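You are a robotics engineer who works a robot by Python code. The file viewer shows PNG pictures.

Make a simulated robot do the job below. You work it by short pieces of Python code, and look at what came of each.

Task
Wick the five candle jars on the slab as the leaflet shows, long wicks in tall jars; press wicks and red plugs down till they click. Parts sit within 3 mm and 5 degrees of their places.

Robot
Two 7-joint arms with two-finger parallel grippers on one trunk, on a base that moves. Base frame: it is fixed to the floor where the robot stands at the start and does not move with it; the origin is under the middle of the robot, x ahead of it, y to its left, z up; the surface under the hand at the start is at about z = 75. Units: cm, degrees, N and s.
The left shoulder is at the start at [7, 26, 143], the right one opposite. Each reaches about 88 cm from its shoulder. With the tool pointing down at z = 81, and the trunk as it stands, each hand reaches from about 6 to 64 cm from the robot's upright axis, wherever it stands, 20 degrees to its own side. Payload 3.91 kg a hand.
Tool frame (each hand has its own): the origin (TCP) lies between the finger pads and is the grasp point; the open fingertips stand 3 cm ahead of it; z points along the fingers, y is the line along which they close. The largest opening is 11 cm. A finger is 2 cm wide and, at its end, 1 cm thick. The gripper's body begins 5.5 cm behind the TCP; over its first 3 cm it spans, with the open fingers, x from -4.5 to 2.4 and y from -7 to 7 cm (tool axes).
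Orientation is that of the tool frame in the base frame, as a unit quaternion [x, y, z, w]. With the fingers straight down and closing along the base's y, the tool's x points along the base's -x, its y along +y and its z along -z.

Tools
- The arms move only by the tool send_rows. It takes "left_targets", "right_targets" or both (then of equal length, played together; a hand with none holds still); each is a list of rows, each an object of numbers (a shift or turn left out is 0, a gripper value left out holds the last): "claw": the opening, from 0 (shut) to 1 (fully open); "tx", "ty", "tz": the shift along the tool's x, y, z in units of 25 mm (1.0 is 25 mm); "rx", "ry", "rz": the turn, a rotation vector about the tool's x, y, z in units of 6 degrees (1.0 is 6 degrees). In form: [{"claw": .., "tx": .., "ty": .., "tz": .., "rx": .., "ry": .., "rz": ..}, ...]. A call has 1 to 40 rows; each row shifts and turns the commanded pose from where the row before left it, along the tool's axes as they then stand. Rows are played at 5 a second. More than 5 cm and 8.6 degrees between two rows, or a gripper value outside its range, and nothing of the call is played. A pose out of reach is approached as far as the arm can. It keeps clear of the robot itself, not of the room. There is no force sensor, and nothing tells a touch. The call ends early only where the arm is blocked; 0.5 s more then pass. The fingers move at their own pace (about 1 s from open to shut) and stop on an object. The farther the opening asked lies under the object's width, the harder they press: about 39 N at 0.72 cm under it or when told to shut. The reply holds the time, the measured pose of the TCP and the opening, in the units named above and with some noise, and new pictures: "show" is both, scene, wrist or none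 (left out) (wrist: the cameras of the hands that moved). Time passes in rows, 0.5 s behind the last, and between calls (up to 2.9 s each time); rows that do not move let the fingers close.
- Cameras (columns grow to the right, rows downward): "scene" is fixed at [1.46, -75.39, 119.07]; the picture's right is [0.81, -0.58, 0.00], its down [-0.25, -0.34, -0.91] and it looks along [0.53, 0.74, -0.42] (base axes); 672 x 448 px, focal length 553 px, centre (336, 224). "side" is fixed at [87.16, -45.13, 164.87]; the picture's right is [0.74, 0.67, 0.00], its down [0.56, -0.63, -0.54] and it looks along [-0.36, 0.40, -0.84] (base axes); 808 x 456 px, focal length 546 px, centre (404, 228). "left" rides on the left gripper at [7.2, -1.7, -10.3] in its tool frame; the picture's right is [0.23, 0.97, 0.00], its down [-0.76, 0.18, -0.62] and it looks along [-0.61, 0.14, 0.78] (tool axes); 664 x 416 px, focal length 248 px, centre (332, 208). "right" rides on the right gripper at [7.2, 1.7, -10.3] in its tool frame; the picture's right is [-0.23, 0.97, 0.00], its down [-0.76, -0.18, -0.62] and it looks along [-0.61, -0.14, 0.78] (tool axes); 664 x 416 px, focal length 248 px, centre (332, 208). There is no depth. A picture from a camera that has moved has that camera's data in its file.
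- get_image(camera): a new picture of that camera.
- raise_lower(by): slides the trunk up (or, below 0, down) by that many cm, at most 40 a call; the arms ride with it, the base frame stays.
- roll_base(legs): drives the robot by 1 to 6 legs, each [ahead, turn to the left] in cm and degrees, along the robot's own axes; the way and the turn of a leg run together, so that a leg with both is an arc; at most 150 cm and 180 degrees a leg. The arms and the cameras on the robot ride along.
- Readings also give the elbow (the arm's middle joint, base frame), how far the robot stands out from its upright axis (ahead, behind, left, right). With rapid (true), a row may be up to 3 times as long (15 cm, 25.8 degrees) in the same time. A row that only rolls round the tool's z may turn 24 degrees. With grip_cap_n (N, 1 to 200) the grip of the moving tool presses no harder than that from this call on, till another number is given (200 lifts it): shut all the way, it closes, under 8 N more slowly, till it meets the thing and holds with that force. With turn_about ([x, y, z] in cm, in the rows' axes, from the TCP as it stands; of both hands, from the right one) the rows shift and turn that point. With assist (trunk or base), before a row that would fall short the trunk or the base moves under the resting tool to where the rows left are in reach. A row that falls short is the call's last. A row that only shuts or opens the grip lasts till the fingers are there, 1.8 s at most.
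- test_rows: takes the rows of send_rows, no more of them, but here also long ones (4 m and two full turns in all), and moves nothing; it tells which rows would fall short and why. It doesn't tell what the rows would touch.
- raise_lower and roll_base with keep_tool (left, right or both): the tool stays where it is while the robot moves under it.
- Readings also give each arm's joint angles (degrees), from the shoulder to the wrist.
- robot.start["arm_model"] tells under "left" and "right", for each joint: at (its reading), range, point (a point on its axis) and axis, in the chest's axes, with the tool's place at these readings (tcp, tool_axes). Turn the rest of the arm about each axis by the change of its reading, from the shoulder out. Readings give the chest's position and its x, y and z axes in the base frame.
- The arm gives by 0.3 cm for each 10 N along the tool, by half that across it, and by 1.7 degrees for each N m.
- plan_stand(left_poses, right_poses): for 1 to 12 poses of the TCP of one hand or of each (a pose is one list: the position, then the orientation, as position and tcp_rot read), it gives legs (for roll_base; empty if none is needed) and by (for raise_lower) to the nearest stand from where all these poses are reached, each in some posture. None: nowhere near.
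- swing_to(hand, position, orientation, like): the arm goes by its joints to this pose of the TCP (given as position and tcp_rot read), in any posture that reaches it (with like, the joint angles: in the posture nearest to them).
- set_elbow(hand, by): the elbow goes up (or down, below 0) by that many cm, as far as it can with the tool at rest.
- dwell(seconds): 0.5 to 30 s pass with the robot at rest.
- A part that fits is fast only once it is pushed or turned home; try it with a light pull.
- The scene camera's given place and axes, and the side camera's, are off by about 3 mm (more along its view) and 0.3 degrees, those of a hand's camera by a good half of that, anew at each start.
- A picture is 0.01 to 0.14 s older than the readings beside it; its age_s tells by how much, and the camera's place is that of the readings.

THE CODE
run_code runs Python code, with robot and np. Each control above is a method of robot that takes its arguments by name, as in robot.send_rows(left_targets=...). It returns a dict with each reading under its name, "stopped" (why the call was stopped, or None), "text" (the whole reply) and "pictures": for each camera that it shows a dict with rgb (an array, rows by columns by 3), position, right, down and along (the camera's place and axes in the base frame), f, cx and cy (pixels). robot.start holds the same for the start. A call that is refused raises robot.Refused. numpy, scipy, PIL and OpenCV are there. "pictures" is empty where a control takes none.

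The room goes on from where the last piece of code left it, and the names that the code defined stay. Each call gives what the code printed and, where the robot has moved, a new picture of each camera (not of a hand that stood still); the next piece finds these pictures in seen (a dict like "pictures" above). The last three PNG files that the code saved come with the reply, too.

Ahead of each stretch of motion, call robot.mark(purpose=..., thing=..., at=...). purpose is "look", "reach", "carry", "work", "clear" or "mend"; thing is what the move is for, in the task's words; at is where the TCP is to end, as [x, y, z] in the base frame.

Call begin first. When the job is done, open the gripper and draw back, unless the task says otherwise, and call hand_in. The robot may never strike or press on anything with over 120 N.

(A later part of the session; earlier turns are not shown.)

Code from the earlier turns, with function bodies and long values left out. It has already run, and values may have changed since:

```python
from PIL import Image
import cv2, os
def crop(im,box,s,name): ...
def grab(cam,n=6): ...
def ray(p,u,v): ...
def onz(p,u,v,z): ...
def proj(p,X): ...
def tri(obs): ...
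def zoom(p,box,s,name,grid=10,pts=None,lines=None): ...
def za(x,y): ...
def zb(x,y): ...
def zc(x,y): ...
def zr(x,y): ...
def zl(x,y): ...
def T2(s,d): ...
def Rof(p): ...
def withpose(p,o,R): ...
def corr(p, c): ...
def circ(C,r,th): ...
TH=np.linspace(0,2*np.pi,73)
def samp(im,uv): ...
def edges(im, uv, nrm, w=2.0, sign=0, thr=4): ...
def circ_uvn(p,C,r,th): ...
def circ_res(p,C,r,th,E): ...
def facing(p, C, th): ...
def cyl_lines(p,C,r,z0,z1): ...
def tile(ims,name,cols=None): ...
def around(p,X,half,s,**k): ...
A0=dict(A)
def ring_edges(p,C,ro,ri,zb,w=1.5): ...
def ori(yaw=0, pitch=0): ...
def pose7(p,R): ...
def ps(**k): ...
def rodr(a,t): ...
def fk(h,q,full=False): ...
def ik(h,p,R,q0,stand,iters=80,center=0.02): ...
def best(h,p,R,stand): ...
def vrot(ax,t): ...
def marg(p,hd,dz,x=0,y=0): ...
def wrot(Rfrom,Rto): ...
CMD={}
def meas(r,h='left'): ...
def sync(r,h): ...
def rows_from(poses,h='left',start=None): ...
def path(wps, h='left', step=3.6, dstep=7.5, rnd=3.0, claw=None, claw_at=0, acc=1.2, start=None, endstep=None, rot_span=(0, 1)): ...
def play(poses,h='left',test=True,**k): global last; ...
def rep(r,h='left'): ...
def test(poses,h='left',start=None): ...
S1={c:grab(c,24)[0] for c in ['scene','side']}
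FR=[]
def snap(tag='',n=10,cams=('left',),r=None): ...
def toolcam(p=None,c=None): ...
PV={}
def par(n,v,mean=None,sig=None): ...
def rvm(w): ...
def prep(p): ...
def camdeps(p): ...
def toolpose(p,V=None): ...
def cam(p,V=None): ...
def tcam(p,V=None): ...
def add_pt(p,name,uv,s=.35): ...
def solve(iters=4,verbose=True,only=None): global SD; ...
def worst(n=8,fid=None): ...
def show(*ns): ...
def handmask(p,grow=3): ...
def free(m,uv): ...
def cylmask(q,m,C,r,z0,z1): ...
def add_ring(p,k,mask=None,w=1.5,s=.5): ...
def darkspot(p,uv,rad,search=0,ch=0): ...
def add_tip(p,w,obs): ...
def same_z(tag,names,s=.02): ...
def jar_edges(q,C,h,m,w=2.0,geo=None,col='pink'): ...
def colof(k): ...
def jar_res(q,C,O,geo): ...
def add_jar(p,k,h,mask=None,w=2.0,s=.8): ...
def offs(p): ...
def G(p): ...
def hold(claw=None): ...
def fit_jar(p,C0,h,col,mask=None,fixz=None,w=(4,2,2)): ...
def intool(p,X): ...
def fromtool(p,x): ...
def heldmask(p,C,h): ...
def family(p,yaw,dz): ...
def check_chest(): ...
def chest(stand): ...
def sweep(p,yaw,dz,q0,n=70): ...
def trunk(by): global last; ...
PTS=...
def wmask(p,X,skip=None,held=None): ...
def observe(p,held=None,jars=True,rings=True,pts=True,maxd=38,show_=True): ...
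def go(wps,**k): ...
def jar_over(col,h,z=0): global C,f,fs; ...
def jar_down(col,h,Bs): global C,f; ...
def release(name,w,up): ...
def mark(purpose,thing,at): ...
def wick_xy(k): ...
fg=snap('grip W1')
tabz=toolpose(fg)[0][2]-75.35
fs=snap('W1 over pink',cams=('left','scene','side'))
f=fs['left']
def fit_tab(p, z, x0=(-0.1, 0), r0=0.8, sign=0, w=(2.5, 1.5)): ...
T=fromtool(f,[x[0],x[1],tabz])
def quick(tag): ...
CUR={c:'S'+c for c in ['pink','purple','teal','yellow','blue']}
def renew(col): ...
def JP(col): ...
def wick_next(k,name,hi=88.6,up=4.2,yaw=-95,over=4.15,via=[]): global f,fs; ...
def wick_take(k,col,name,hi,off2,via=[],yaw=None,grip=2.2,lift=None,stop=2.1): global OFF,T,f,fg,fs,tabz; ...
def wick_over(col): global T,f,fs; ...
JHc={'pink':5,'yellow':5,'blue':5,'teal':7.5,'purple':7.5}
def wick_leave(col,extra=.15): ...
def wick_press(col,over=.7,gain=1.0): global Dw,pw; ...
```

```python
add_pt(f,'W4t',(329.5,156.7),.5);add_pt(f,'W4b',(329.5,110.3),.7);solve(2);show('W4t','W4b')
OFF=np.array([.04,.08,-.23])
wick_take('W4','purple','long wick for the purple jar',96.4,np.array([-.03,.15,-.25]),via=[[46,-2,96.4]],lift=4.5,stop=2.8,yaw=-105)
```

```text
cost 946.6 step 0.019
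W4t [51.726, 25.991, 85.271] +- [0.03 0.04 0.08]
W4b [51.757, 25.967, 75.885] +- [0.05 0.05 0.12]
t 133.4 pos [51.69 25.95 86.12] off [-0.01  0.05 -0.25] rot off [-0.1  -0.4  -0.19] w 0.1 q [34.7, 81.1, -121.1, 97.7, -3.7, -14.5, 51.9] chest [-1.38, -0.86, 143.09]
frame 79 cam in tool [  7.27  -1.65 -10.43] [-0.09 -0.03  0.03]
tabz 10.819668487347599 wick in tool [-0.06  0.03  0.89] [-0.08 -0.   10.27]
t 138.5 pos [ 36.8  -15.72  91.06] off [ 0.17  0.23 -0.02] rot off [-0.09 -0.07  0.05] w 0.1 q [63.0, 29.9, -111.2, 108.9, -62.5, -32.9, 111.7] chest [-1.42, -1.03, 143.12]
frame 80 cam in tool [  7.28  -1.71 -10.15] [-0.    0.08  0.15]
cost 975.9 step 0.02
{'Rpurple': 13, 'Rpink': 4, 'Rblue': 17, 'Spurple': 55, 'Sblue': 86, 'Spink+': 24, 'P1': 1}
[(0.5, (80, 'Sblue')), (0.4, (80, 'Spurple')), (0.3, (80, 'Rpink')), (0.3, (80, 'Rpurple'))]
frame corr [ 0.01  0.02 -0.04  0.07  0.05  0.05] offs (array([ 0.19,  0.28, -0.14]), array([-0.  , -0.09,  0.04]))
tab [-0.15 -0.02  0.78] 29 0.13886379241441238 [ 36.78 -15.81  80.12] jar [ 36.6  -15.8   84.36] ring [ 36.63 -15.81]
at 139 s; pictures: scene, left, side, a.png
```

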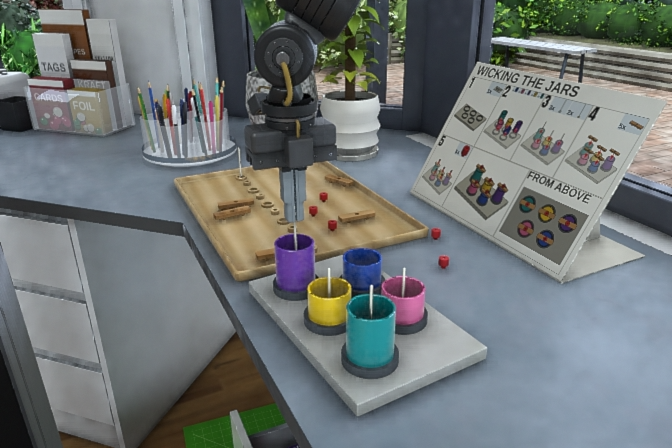

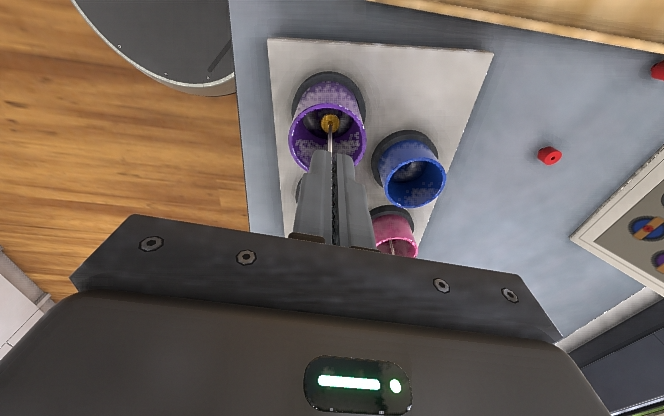

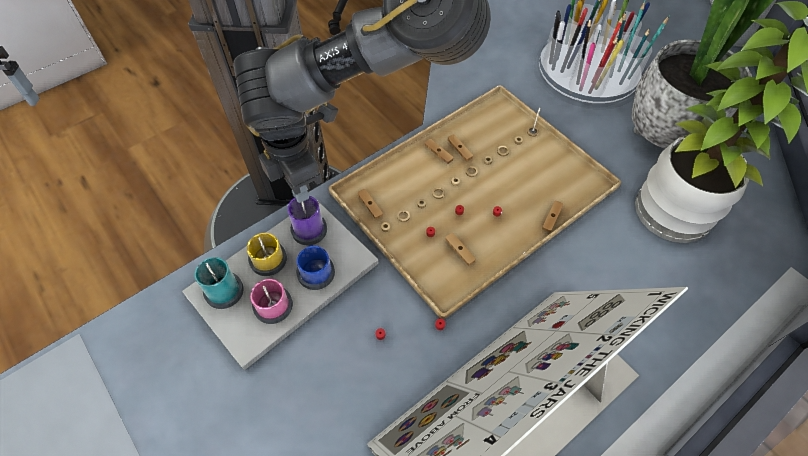

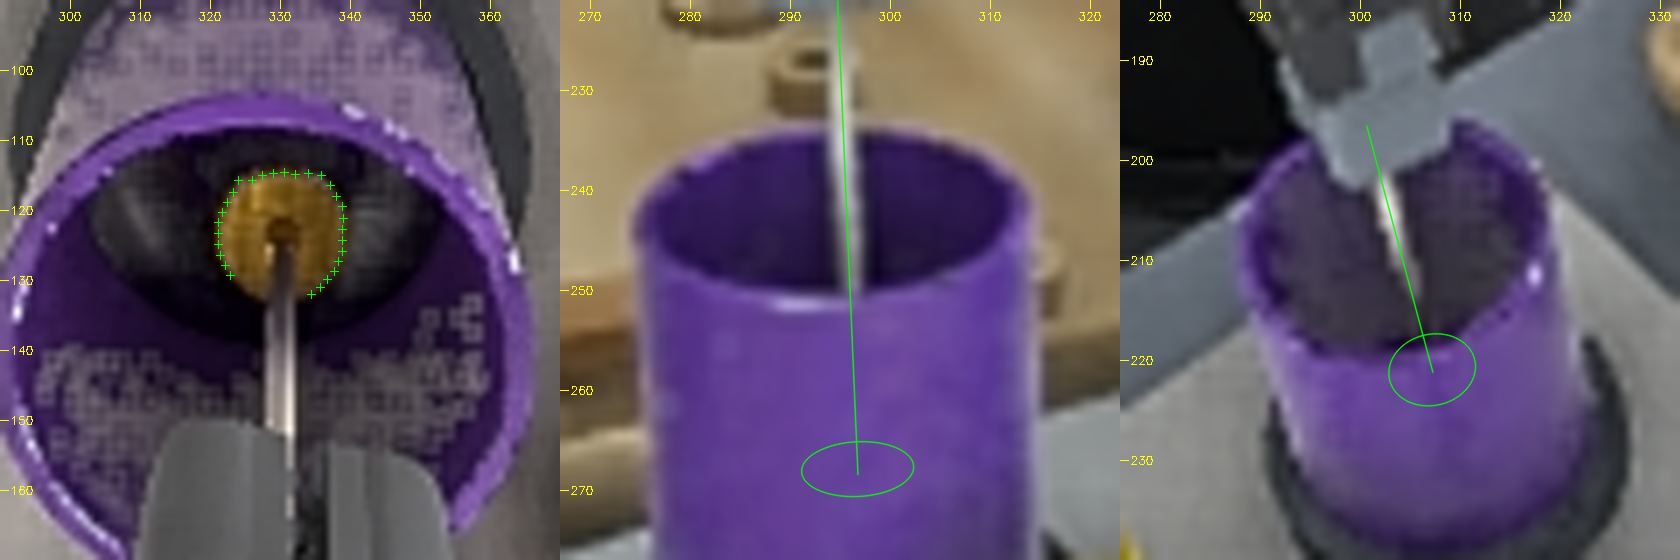

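```python
rise=wick_press('purple',gain=.8)
```

```text
t 140.4 pos [ 36.45 -15.8   88.05] off [-0.03  0.14  0.55] rot off [ 0.01 -0.57  0.14] w 0.1 q [59.8, 28.5, -111.6, 103.5, -59.0, -34.0, 107.1] chest [-1.6, -0.98, 143.09]
frame 83 cam in tool [  7.26  -1.65 -10.29] [-0.01 -0.07  0.1 ]
tab bottom 77.2231878295351 rim [ 36.61 -15.81  84.36] 0.2427448969321192 rim in tool [0.   0.1  3.68] -> tab under rim 7.1390187185197975 want 7.1 offs [-0.01  0.16  0.55]
t 141.0 pos [ 36.52 -15.83  88.22] off [ 0.04  0.11 -0.23] rot off [ 0.05 -0.25 -0.02] w 0.1 q [59.9, 28.8, -111.3, 104.1, -59.2, -33.9, 107.3] chest [-1.3, -1.09, 143.07]
frame 84 cam in tool [  7.27  -1.69 -10.31] [-0.09  0.11 -0.01]
hand rose 0.18544973652957708 rim [ 36.54 -15.92  84.54] 0.26521428570466077 rim in tool [-0.11  0.01  3.69] offs [ 0.06  0.13 -0.22]
at 141 s; pictures: scene, left, side, a.png
```

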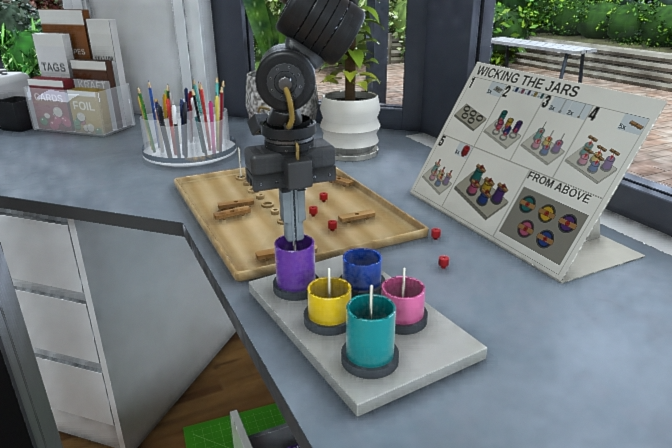

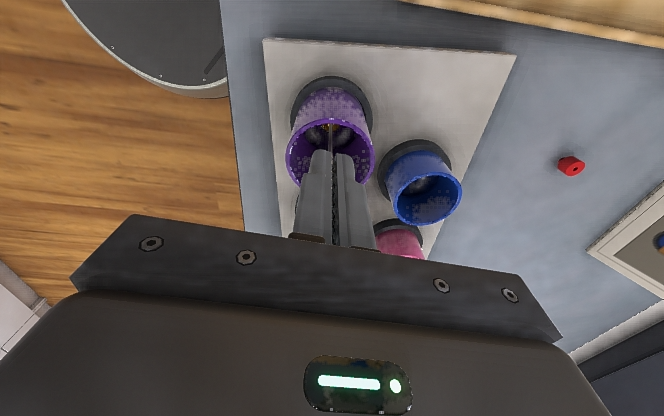

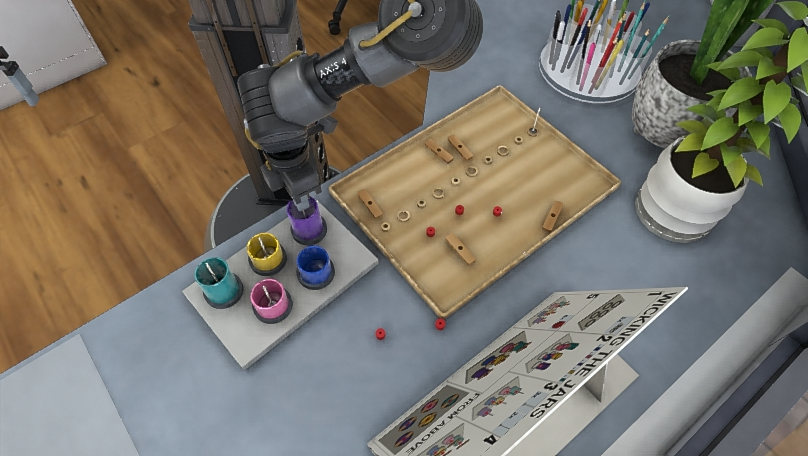

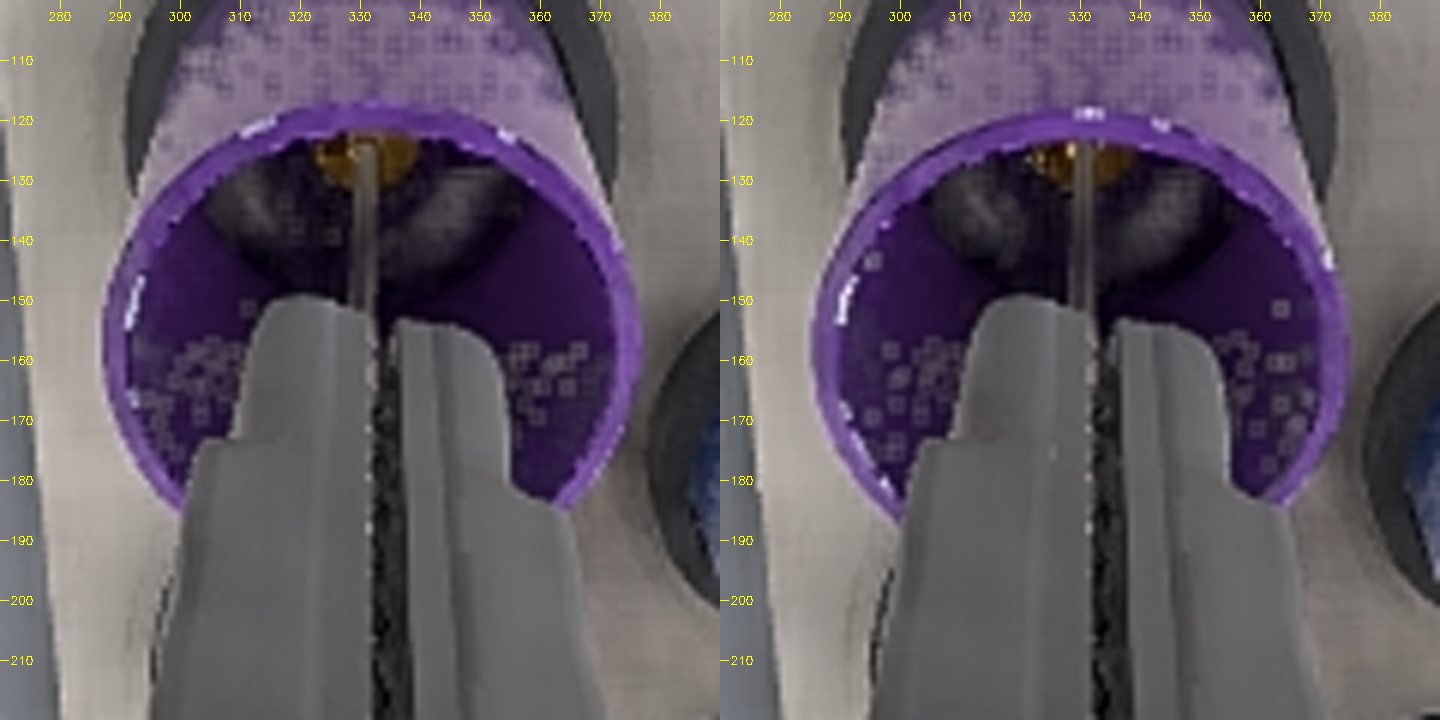

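```python
wick_leave('purple',.05)
OFF=np.array([.02,.15,-.23])
wick_next('W5','short wick for the blue jar',hi=88.5,up=4.3,yaw=-85)
```

```text
t 141.5 pos [ 36.47 -15.91  88.07] off [-0.01  0.03 -0.08] rot off [-0.04 -0.32 -0.02] w 0.1 q [59.7, 28.8, -111.3, 103.8, -59.0, -34.0, 107.0] chest [-1.34, -1.05, 143.11]
t 142.3 pos [ 36.46 -15.84  88.07] off [-0.02  0.1  -0.08] rot off [-0.06 -0.48  0.05] w 3.02 q [59.5, 28.7, -111.4, 103.7, -58.9, -34.2, 107.0] chest [-1.45, -0.96, 143.16]
t 147.7 pos [53.05 34.6  87.37] off [-0.17 -0.01  0.2 ] rot off [ 0.09 -0.24 -0.06] w 3.02 q [27.4, 84.5, -122.2, 90.9, 4.6, -5.8, 59.1] chest [-0.99, 0.12, 143.26]
frame 85 cam in tool [  7.2   -1.65 -10.16] [-0.1   0.13 -0.08]
cost 975.9 step 0.02
{}
[]
frame corr [0. 0. 0. 0. 0. 0.] offs (array([-0.14, -0.02,  0.14]), array([ 0.07, -0.27, -0.01]))
[0.15 0.16 4.52] [ 0.26  0.17 11.5 ]
at 148 s; pictures: scene, left, side, a.png
```

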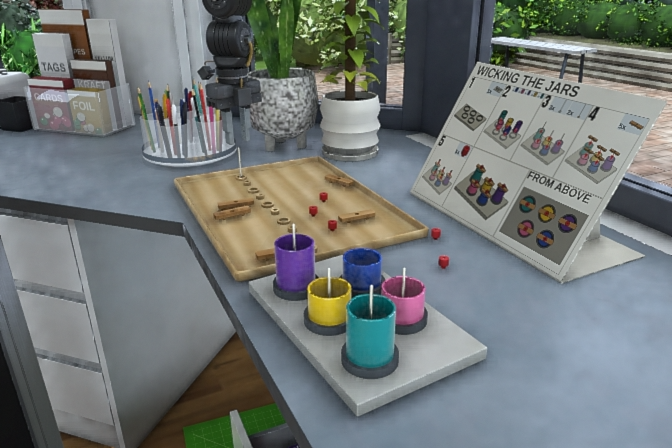

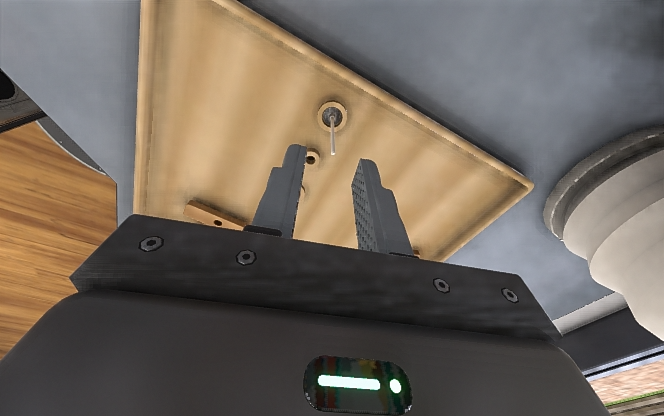

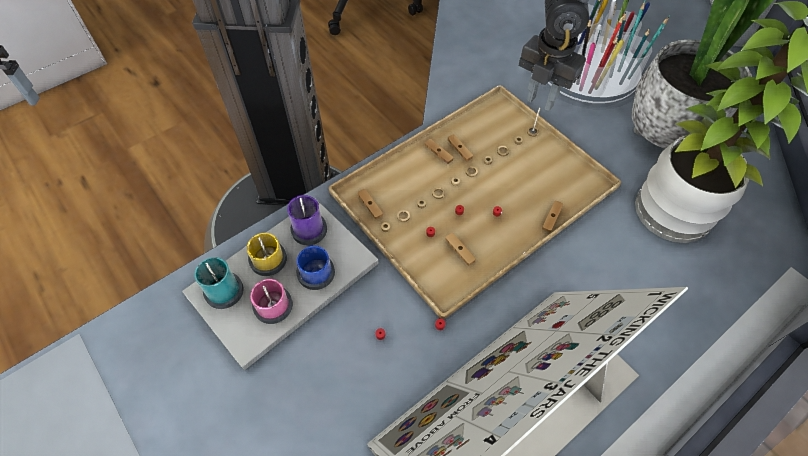

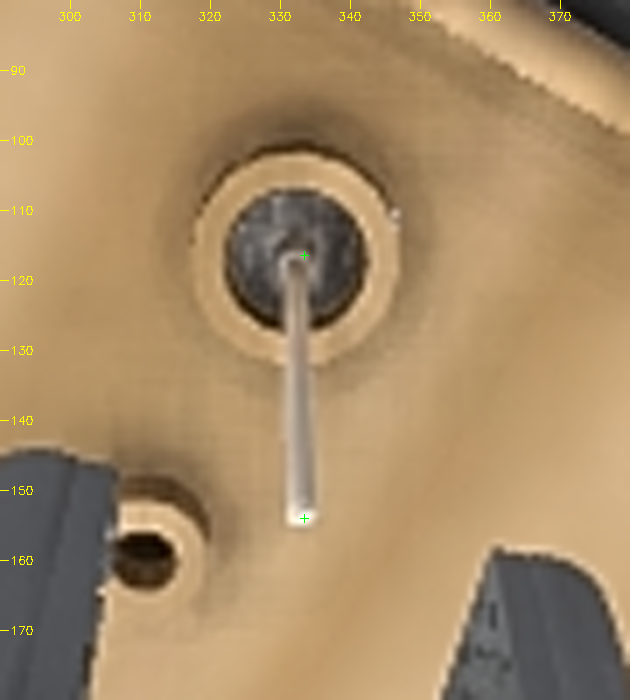

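```python
add_pt(f,'W5t',(333.2,153.7),.5);add_pt(f,'W5b',(332.3,117.6),.7);solve(2);show('W5t','W5b')
OFF=np.array([-.08,.05,-.05]);W=wick_xy('W5')
r=play(go([G([W[0],W[1],83.65])],step=1.6))
f=snap('at W5');observe(f);print(intool(f,PV['W5t']),intool(f,PV['W5b']))
g=cam(f);zoom(g,(290,100,380,200),7,'a.png',pts=[proj(g,PV['W5t']),proj(g,PV['W5b'])])
```

```text
cost 976.7 step 0.02
W5t [53.239, 34.775, 82.778] +- [0.04 0.05 0.08]
W5b [53.259, 34.802, 75.881] +- [0.05 0.06 0.11]
t 149.7 pos [53.53 34.8  83.51] off [ 0.2   0.07 -0.19] rot off [ 0.01 -0.16 -0.06] w 3.02 q [24.2, 78.4, -122.3, 83.8, 7.2, -4.5, 62.3] chest [-0.76, 0.69, 143.28]
frame 88 cam in tool [  7.25  -1.81 -10.28] [-0.08  0.1  -0.03]
cost 976.7 step 0.02
{}
[]
frame corr [0. 0. 0. 0. 0. 0.] offs (array([ 0.15,  0.08, -0.2 ]), array([-0.01, -0.19, -0.04]))
[-0.02 -0.24  0.72] [ 0.01 -0.24  7.62]
at 150 s; pictures: scene, left, side, a.png
```

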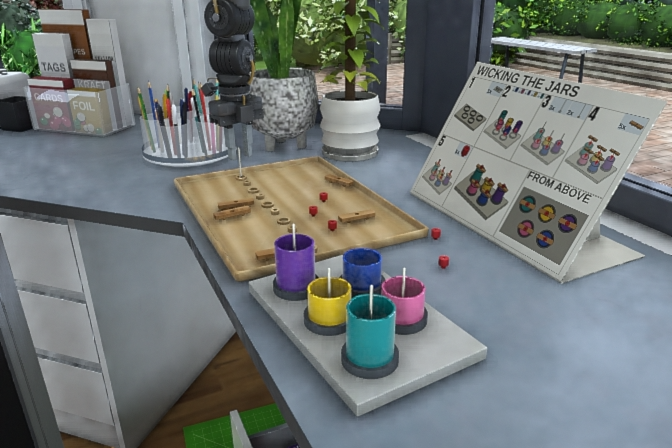

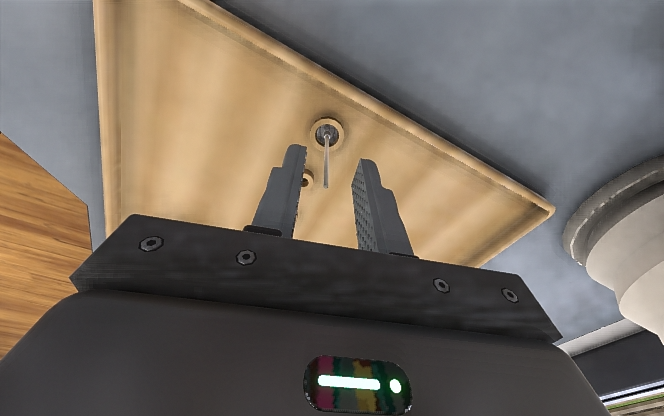

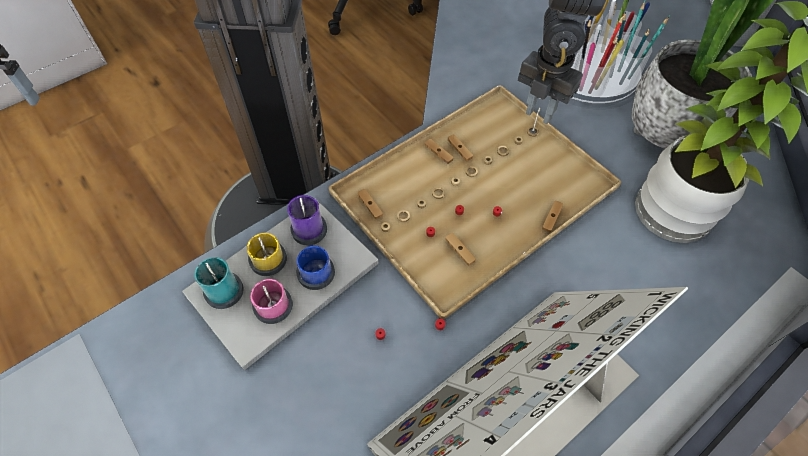

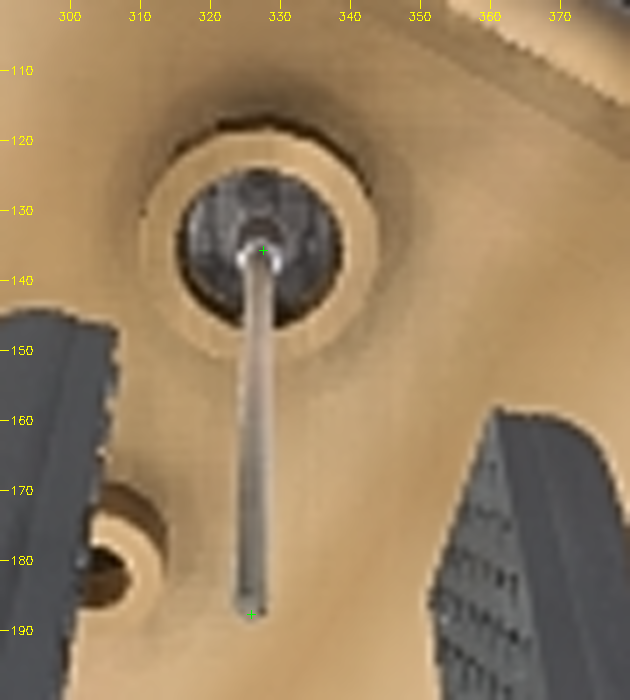

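```python
OFF=np.array([.15,.08,-.18])
wick_take('W5','blue','short wick for the blue jar',92.2,np.array([-.08,.15,-.2]),via=[[47.5,-8,92.2]],lift=4.5,stop=2.1,yaw=-95)
```

```text
t 151.4 pos [53.19 34.88 83.58] off [ 0.09  0.18 -0.24] rot off [-0.07 -0.25 -0.06] w 0.12 q [24.1, 78.8, -122.3, 84.7, 7.3, -5.2, 62.0] chest [-0.74, 0.63, 143.21]
frame 89 cam in tool [  7.31  -1.71 -10.38] [-0.05  0.15  0.06]
tabz 8.270076327659282 wick in tool [-0.15  0.03  0.84] [-0.12  0.02  7.74]
t 156.9 pos [ 44.48 -21.14  87.54] off [-0.04  0.21 -0.29] rot off [ 0.08 -0.08  0.38] w 0.12 q [58.7, 30.2, -100.5, 87.0, -60.6, -24.9, 99.3] chest [-1.46, -1.06, 143.02]
frame 90 cam in tool [  7.28  -1.8  -10.27] [-0.13 -0.06  0.06]
cost 1034.7 step 0.02
{'Rteal': 8, 'Ryellow': 19, 'Rpurple': 8, 'Rpink': 6, 'Rblue': 14, 'Sblue': 55, 'Spink+': 7, 'Syellow+': 88, 'Spurple+': 55, 'P1': 1, 'P2': 1}
[(0.8, (90, 'Spurple+')), (0.5, (90, 'Syellow+')), (0.4, (90, 'Sblue')), (0.3, (90, 'Spink+'))]
frame corr [-0.02  0.05  0.05 -0.04 -0.04 -0.08] offs (array([-0.11,  0.28, -0.25]), array([-0.02, -0.13,  0.23]))
tab [-0.02 -0.02  0.8 ] 29 0.11226444376606917 [ 44.41 -21.09  79.31] jar [ 44.43 -21.2   81.84] ring [ 44.39 -21.26]
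at 157 s; pictures: scene, left, side, a.png
```

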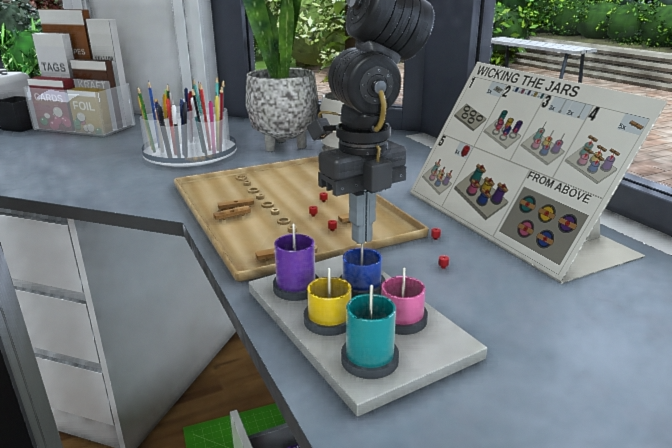

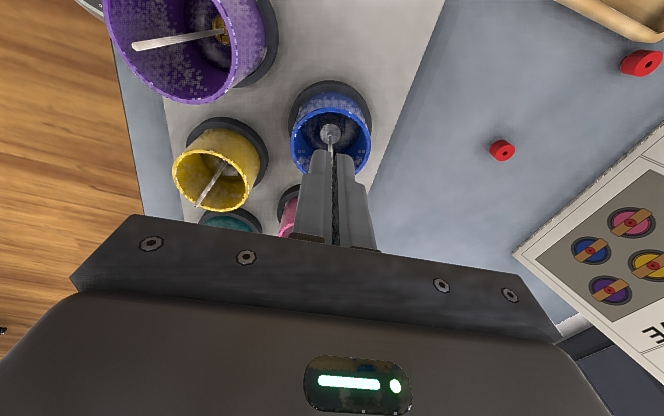

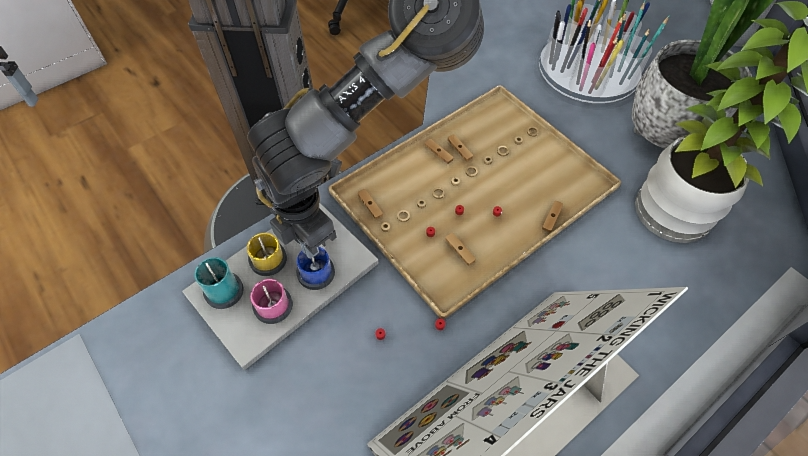

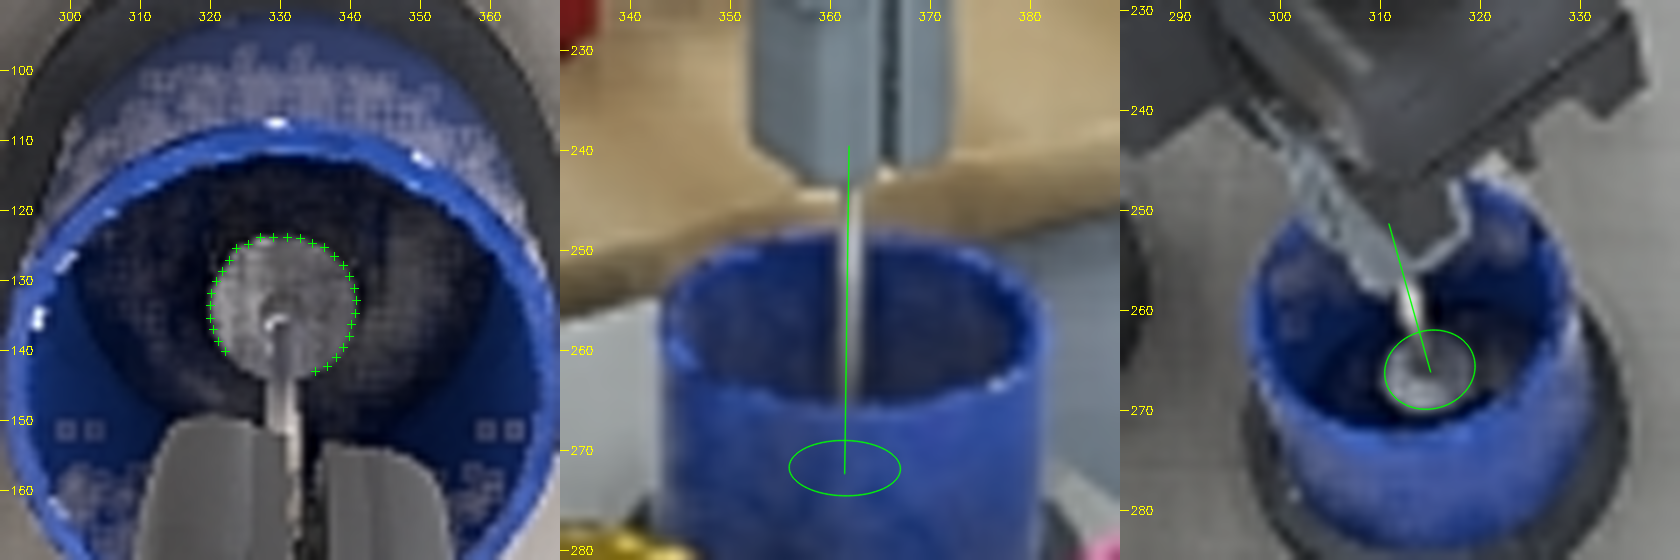

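```python
rise=wick_press('blue',gain=.8)
```

```text
t 158.5 pos [ 44.53 -21.22  85.64] off [-0.01  0.21  0.58] rot off [ 0.08 -0.08  0.38] w 0.12 q [56.8, 28.8, -100.8, 82.3, -57.8, -24.3, 95.8] chest [-1.59, -0.92, 143.02]
frame 93 cam in tool [  7.34  -1.83 -10.25] [-0.13  0.03  0.08]
tab bottom 77.34900685624896 rim [ 44.46 -21.19  81.94] 0.3911990516952127 rim in tool [-0.04 -0.01  3.68] -> tab under rim 4.589292892136558 want 4.6 offs [-0.07  0.28  0.56]
t 159.4 pos [ 44.47 -21.21  85.88] off [-0.07  0.22 -0.13] rot off [-0.08  0.08  0.06] w 0.12 q [56.9, 29.3, -100.5, 83.1, -58.1, -24.4, 96.1] chest [-1.5, -1.05, 142.97]
frame 94 cam in tool [  7.32  -1.58 -10.32] [-0.04  0.07 -0.07]
hand rose 0.2701754228073838 rim [ 44.51 -21.2   82.19] 0.33573015651959637 rim in tool [-0.03 -0.02  3.7 ] offs [-0.    0.27 -0.12]
at 160 s; pictures: scene, left, side, a.png
```

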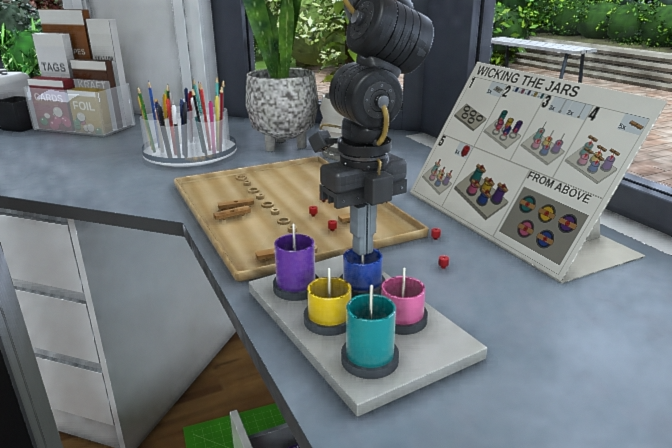

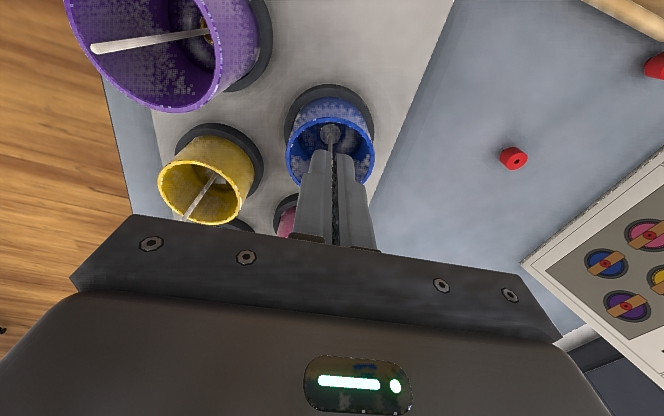

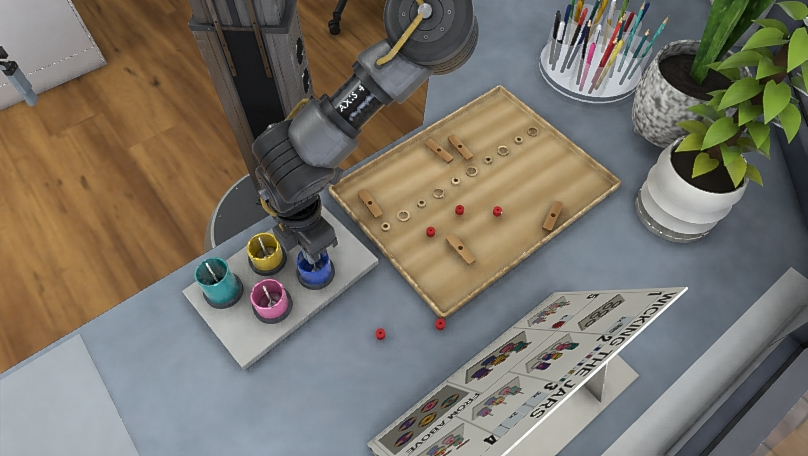

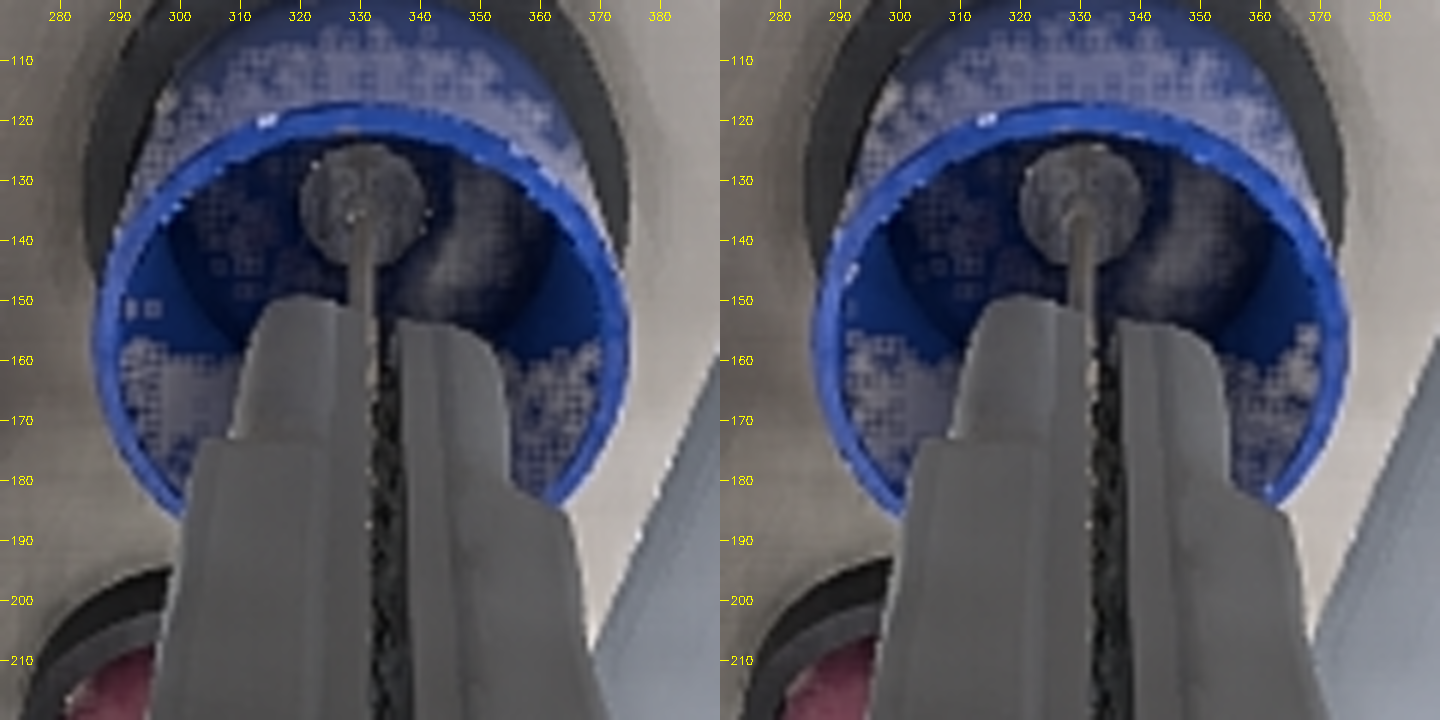

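```python
def rect(C,a,L,W,z=None):
    u=np.array([np.cos(np.radians(a)),np.sin(np.radians(a)),0]);v=np.array([-u[1],u[0],0]);C=np.array([C[0],C[1],C[2] if z is None else z])
    return np.array([C+u*L/2*s+v*W/2*t for s,t in((1,1),(1,-1),(-1,-1),(-1,1),(1,1))])
def topview(p,C,half=4.6,s=55,z=None):
    q=cam(p);n=int(2*half*s);a=(np.arange(n)+.5)/s-half;Y,X=np.meshgrid(-a,-a)
    P=np.stack([C[0]+X,C[1]+Y,np.full(X.shape,C[2] if z is None else z)],-1);uv=proj(q,P)
    return cv2.remap(p['rgb'],(uv[...,0]-.5).astype(np.float32),(uv[...,1]-.5).astype(np.float32),cv2.INTER_CUBIC)
ims=[]
for k,i in (('B1',50),('B2',67),('B3',67),('B4',47),('B5',37),('B5',67)):
    ims.append(topview(FR[i],PV[k]));show(k)
tile(ims,'a.png',3)
sc,_=grab('scene',24);sc.update(cam='scene',tag='x',id=-1)
ims=[around(cam(S1['scene'] if False else A0['scene']),PV[k],26,14) for k in('B1','B4')];tile(ims,'b.png')
```

```text
B1 [40.668, -3.311, 76.675] +- [0.03 0.04 0.07]
B2 [41.98, 16.228, 76.673] +- [0.03 0.04 0.07]
B3 [44.656, 20.037, 76.678] +- [0.03 0.03 0.07]
B4 [60.404, 0.62, 76.674] +- [0.02 0.03 0.07]
B5 [69.143, 18.489, 76.676] +- [0.03 0.03 0.07]
B5 [69.143, 18.489, 76.676] +- [0.03 0.03 0.07]
at 160 s; pictures: a.png, b.png
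```

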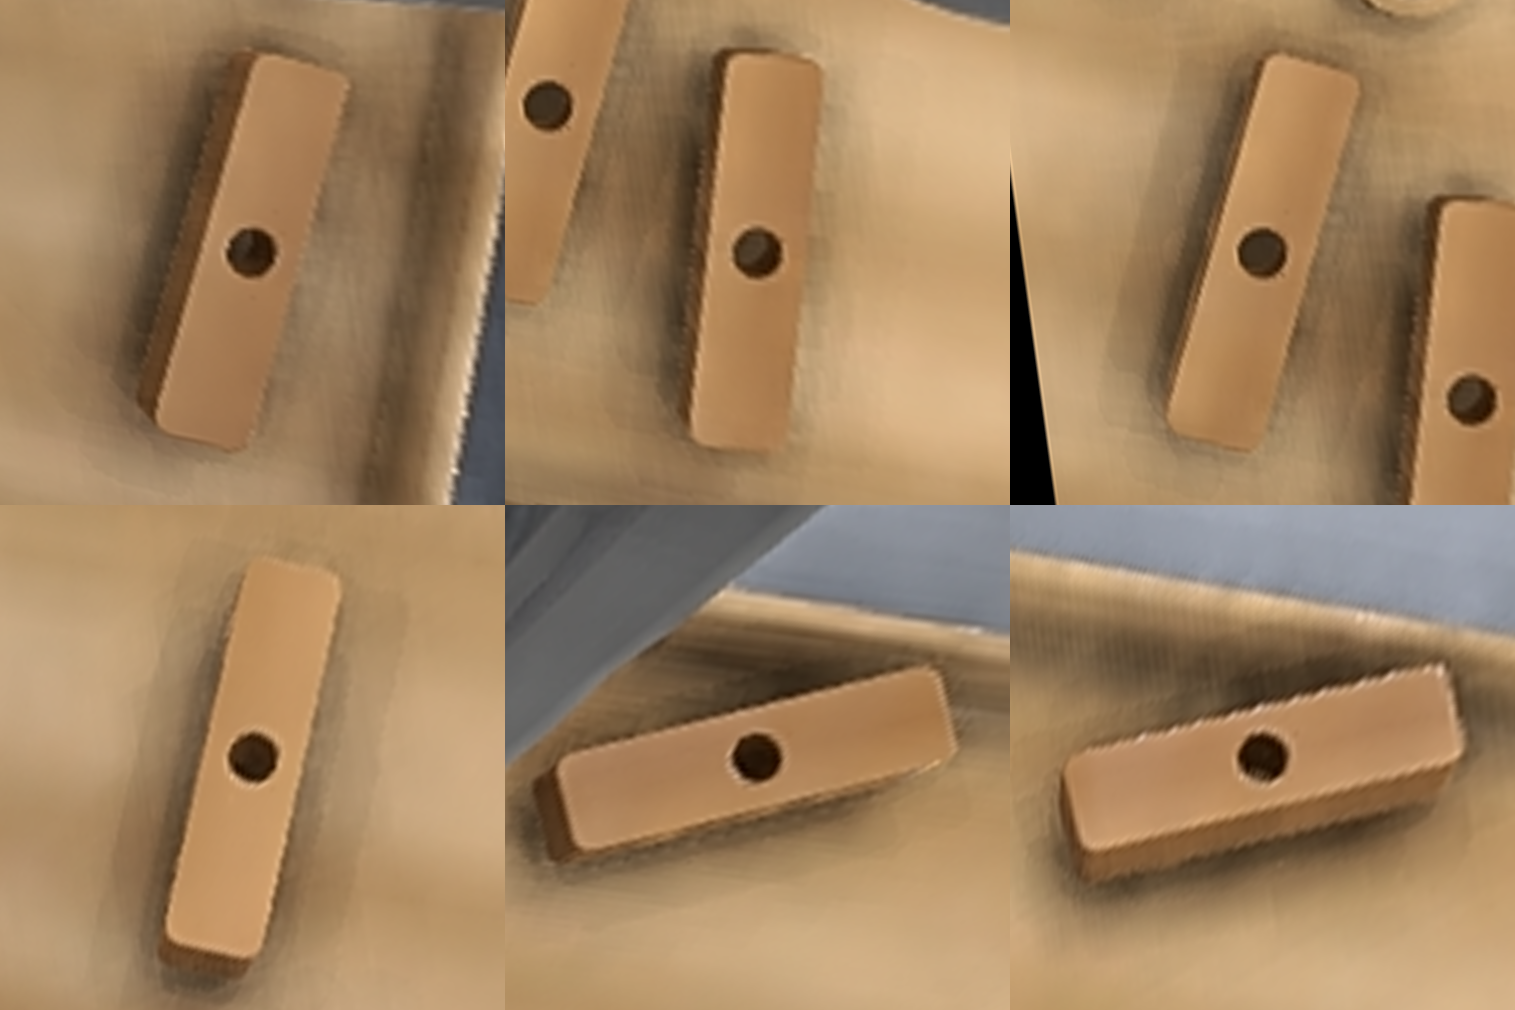

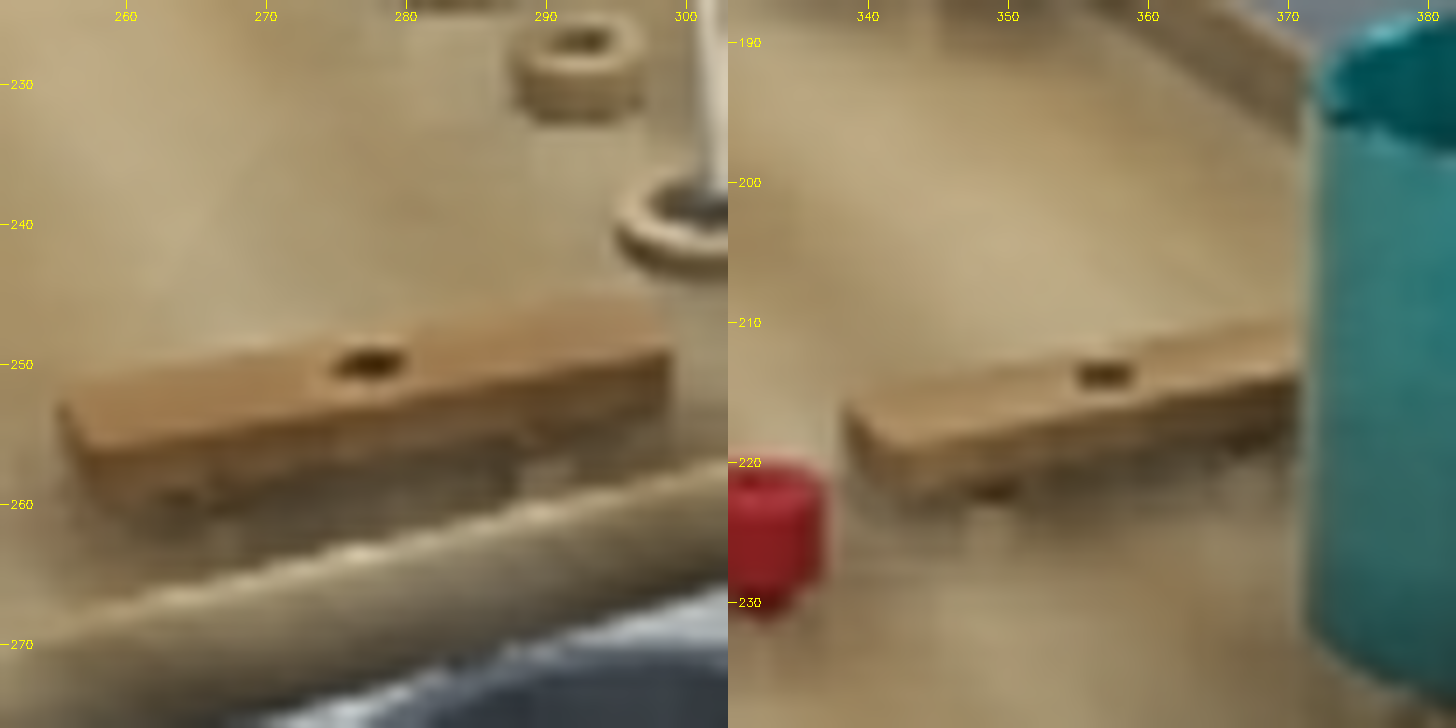

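```python
BA={'B1':-15.1,'B2':-5.5,'B3':-15.2,'B4':-11.9,'B5':-75.2}
YB=-94.95
def bar_next(k,name,yaw,up=4.3,hi=None,via=[],z=81.3,claw=None,span=(.15,.9)):
    global fs,f
    W=PV[k].copy();p0=CMD['left'][0]
    P2_=go([p0+[0,0,up]]+[G(v) for v in via]+[G([W[0],W[1],hi or z+3]),(G([W[0],W[1],z]),ori(yaw))],rnd=2.0,rot_span=span,claw=claw,claw_at=.3,dstep=8.2)
    t=test(P2_);assert 'every' in t,t
    mark('reach',name,[W[0],W[1],79.0])
    r=play(P2_)
    fs=snap('over '+k,cams=('left','scene','side'));f=fs['left']
    observe(f);tp,tR=toolpose(f)
    im=topview(f,PV[k],s=70);q=((PV[k]-rect(PV[k],BA[k],7.2,1.8))[:,[1,0]]+4.6)*70
    cv2.polylines(im,[(q*16).astype(np.int32)],False,(0,255,0),1,cv2.LINE_AA,4);Image.fromarray(im).save('a.png')
    print('hole in tool',intool(f,PV[k]))
wick_leave('blue',.1)
OFF=np.array([-.1,.15,-.22])
bar_next('B1','bar for the purple jar',BA['B1']-180,hi=88.5,span=(.12,.92))
```

```text
t 160.1 pos [ 44.56 -21.33  85.63] off [ 0.02  0.1  -0.03] rot off [0.   0.   0.06] w 0.12 q [56.8, 29.0, -100.6, 82.6, -58.0, -24.3, 95.8] chest [-1.5, -1.04, 142.99]
t 160.9 pos [ 44.46 -21.27  85.47] off [-0.08  0.16 -0.19] rot off [0.   0.   0.06] w 3.04 q [56.7, 28.9, -100.6, 82.4, -57.9, -24.4, 95.7] chest [-1.45, -1.07, 142.98]
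t 165.2 pos [40.72 -3.18 81.44] off [-0.05  0.28 -0.08] rot off [-0.03 -0.23 -0.07] w 3.04 q [51.1, 43.2, -120.7, 101.4, -33.8, -36.6, -6.9] chest [-1.42, -1.07, 143.12]
frame 95 cam in tool [  7.31  -1.64 -10.36] [-0.02  0.05 -0.15]
cost 1058.4 step 0.02
{'Ryellow': 11, 'Rpurple': 17, 'Rblue': 15, 'Syellow+': 3, 'Spurple+': 58, 'Sblue+': 2, 'B1': 1, 'B2': 1, 'H1': 1, 'H2': 1}
[(1.3, (95, 'Syellow+')), (0.5, (95, 'Spurple+')), (0.5, (95, 'H2')), (0.4, (95, 'B1'))]
frame corr [ 0.03 -0.02 -0.07  0.08 -0.04  0.08] offs (array([ 0.01,  0.22, -0.12]), array([ 0.08, -0.27,  0.06]))
hole in tool [-0.11  0.11  4.71]
at 165 s; pictures: scene, left, side, a.png
```

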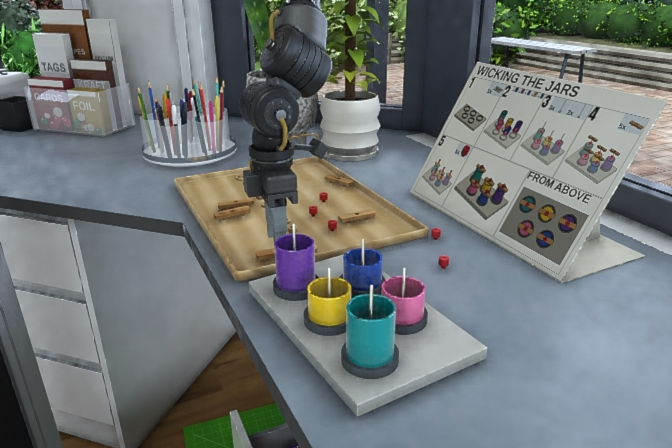

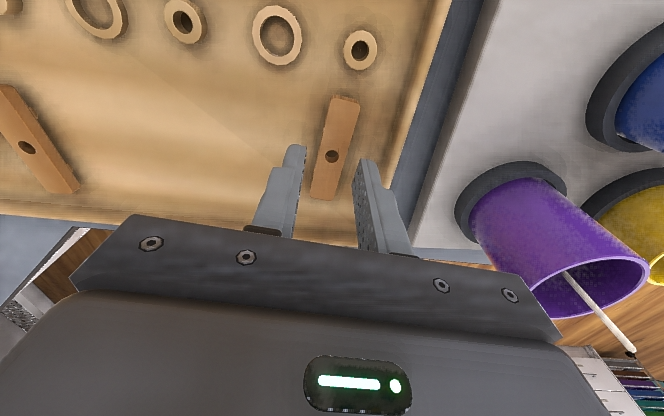

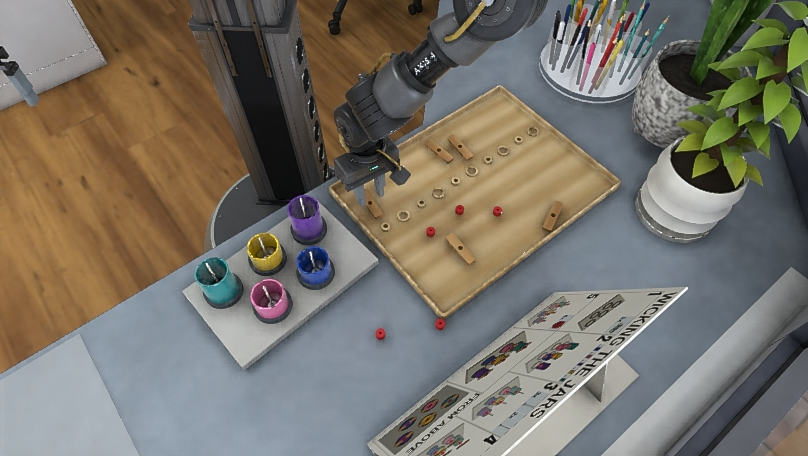

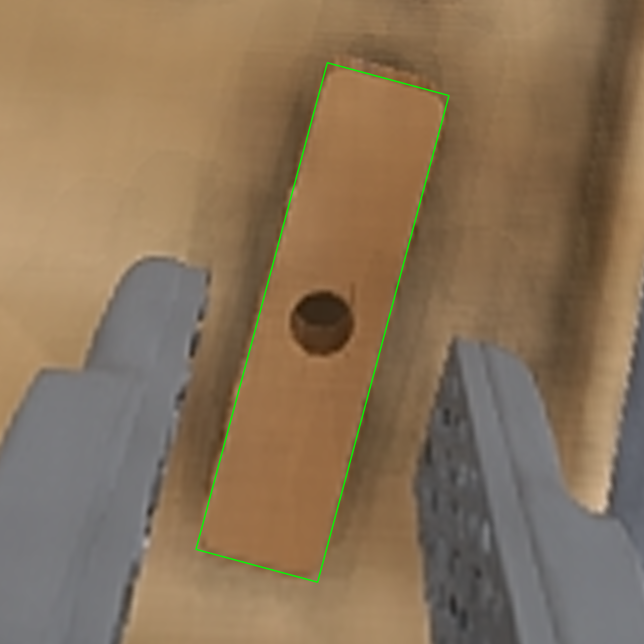

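```python
def fixed_jars(fs):
    for c in ('scene','side'):
        for col in CUR: add_jar(fs[c],CUR[col],JHc[col],wmask(fs[c],JP(col),CUR[col]),w=1.5)
fixed_jars(fs);solve(2)
ims=[]
for c in ('scene','side'):
    for col in CUR:
        S=JP(col);g=cam(fs[c]);ims.append(around(g,S+[0,0,1],18,8,grid=0,pts=[proj(g,S+[0,0,2.88]),proj(g,S+[0,0,.5])]))
tile(ims,'a.png',5)
for col in CUR: print(col,JP(col),JP(col)[:2]-PV['R'+col])
def bar_grip(k,dz=0):
    global fg
    W=PV[k].copy();tg=G([W[0],W[1],79.0+dz]);Rr=CMD['left'][1]
    r=play(path([tg],step=1.3)+[(tg,Rr,0)],grip_cap_n=22)
    PTS.pop(k);fg=snap('grip '+k);observe(fg,show_=False,held=(W,3.9,75.4,76.8))
    print('hole in tool',intool(fg,W));return r
OFF=np.array([-.02,.17,-.15])
r=bar_grip('B1')
g=cam(fg);zoom(g,(270,90,390,250),6,'b.png',lines=[proj(g,circ(PV['B1'],.45,TH)),proj(g,rect(PV['B1'],BA['B1'],7.2,1.8))])
```

```text
cost 1133.6 step 0.019
pink [ 43.62 -30.75  81.85] [ 0.06 -0.05]
purple [ 36.56 -15.81  84.38] [-0.06 -0.01]
teal [ 34.96 -34.78  84.35] [-0.02 -0.06]
yellow [ 35.88 -25.24  81.85] [0.07 0.02]
blue [ 44.49 -21.25  81.86] [ 0.1  -0.01]
t 167.1 pos [40.74 -3.25 79.02] off [ 0.05  0.24 -0.13] rot off [-0.27 -0.31  0.04] w 1.73 q [48.5, 41.5, -120.7, 96.4, -30.2, -35.1, -9.9] chest [-1.43, -1.06, 143.12]
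frame 98 cam in tool [  7.21  -1.73 -10.14] [-0.06 -0.12  0.02]
hole in tool [-0.05  0.09  2.28]
at 167 s; pictures: scene, left, side, a.png, b.png
```

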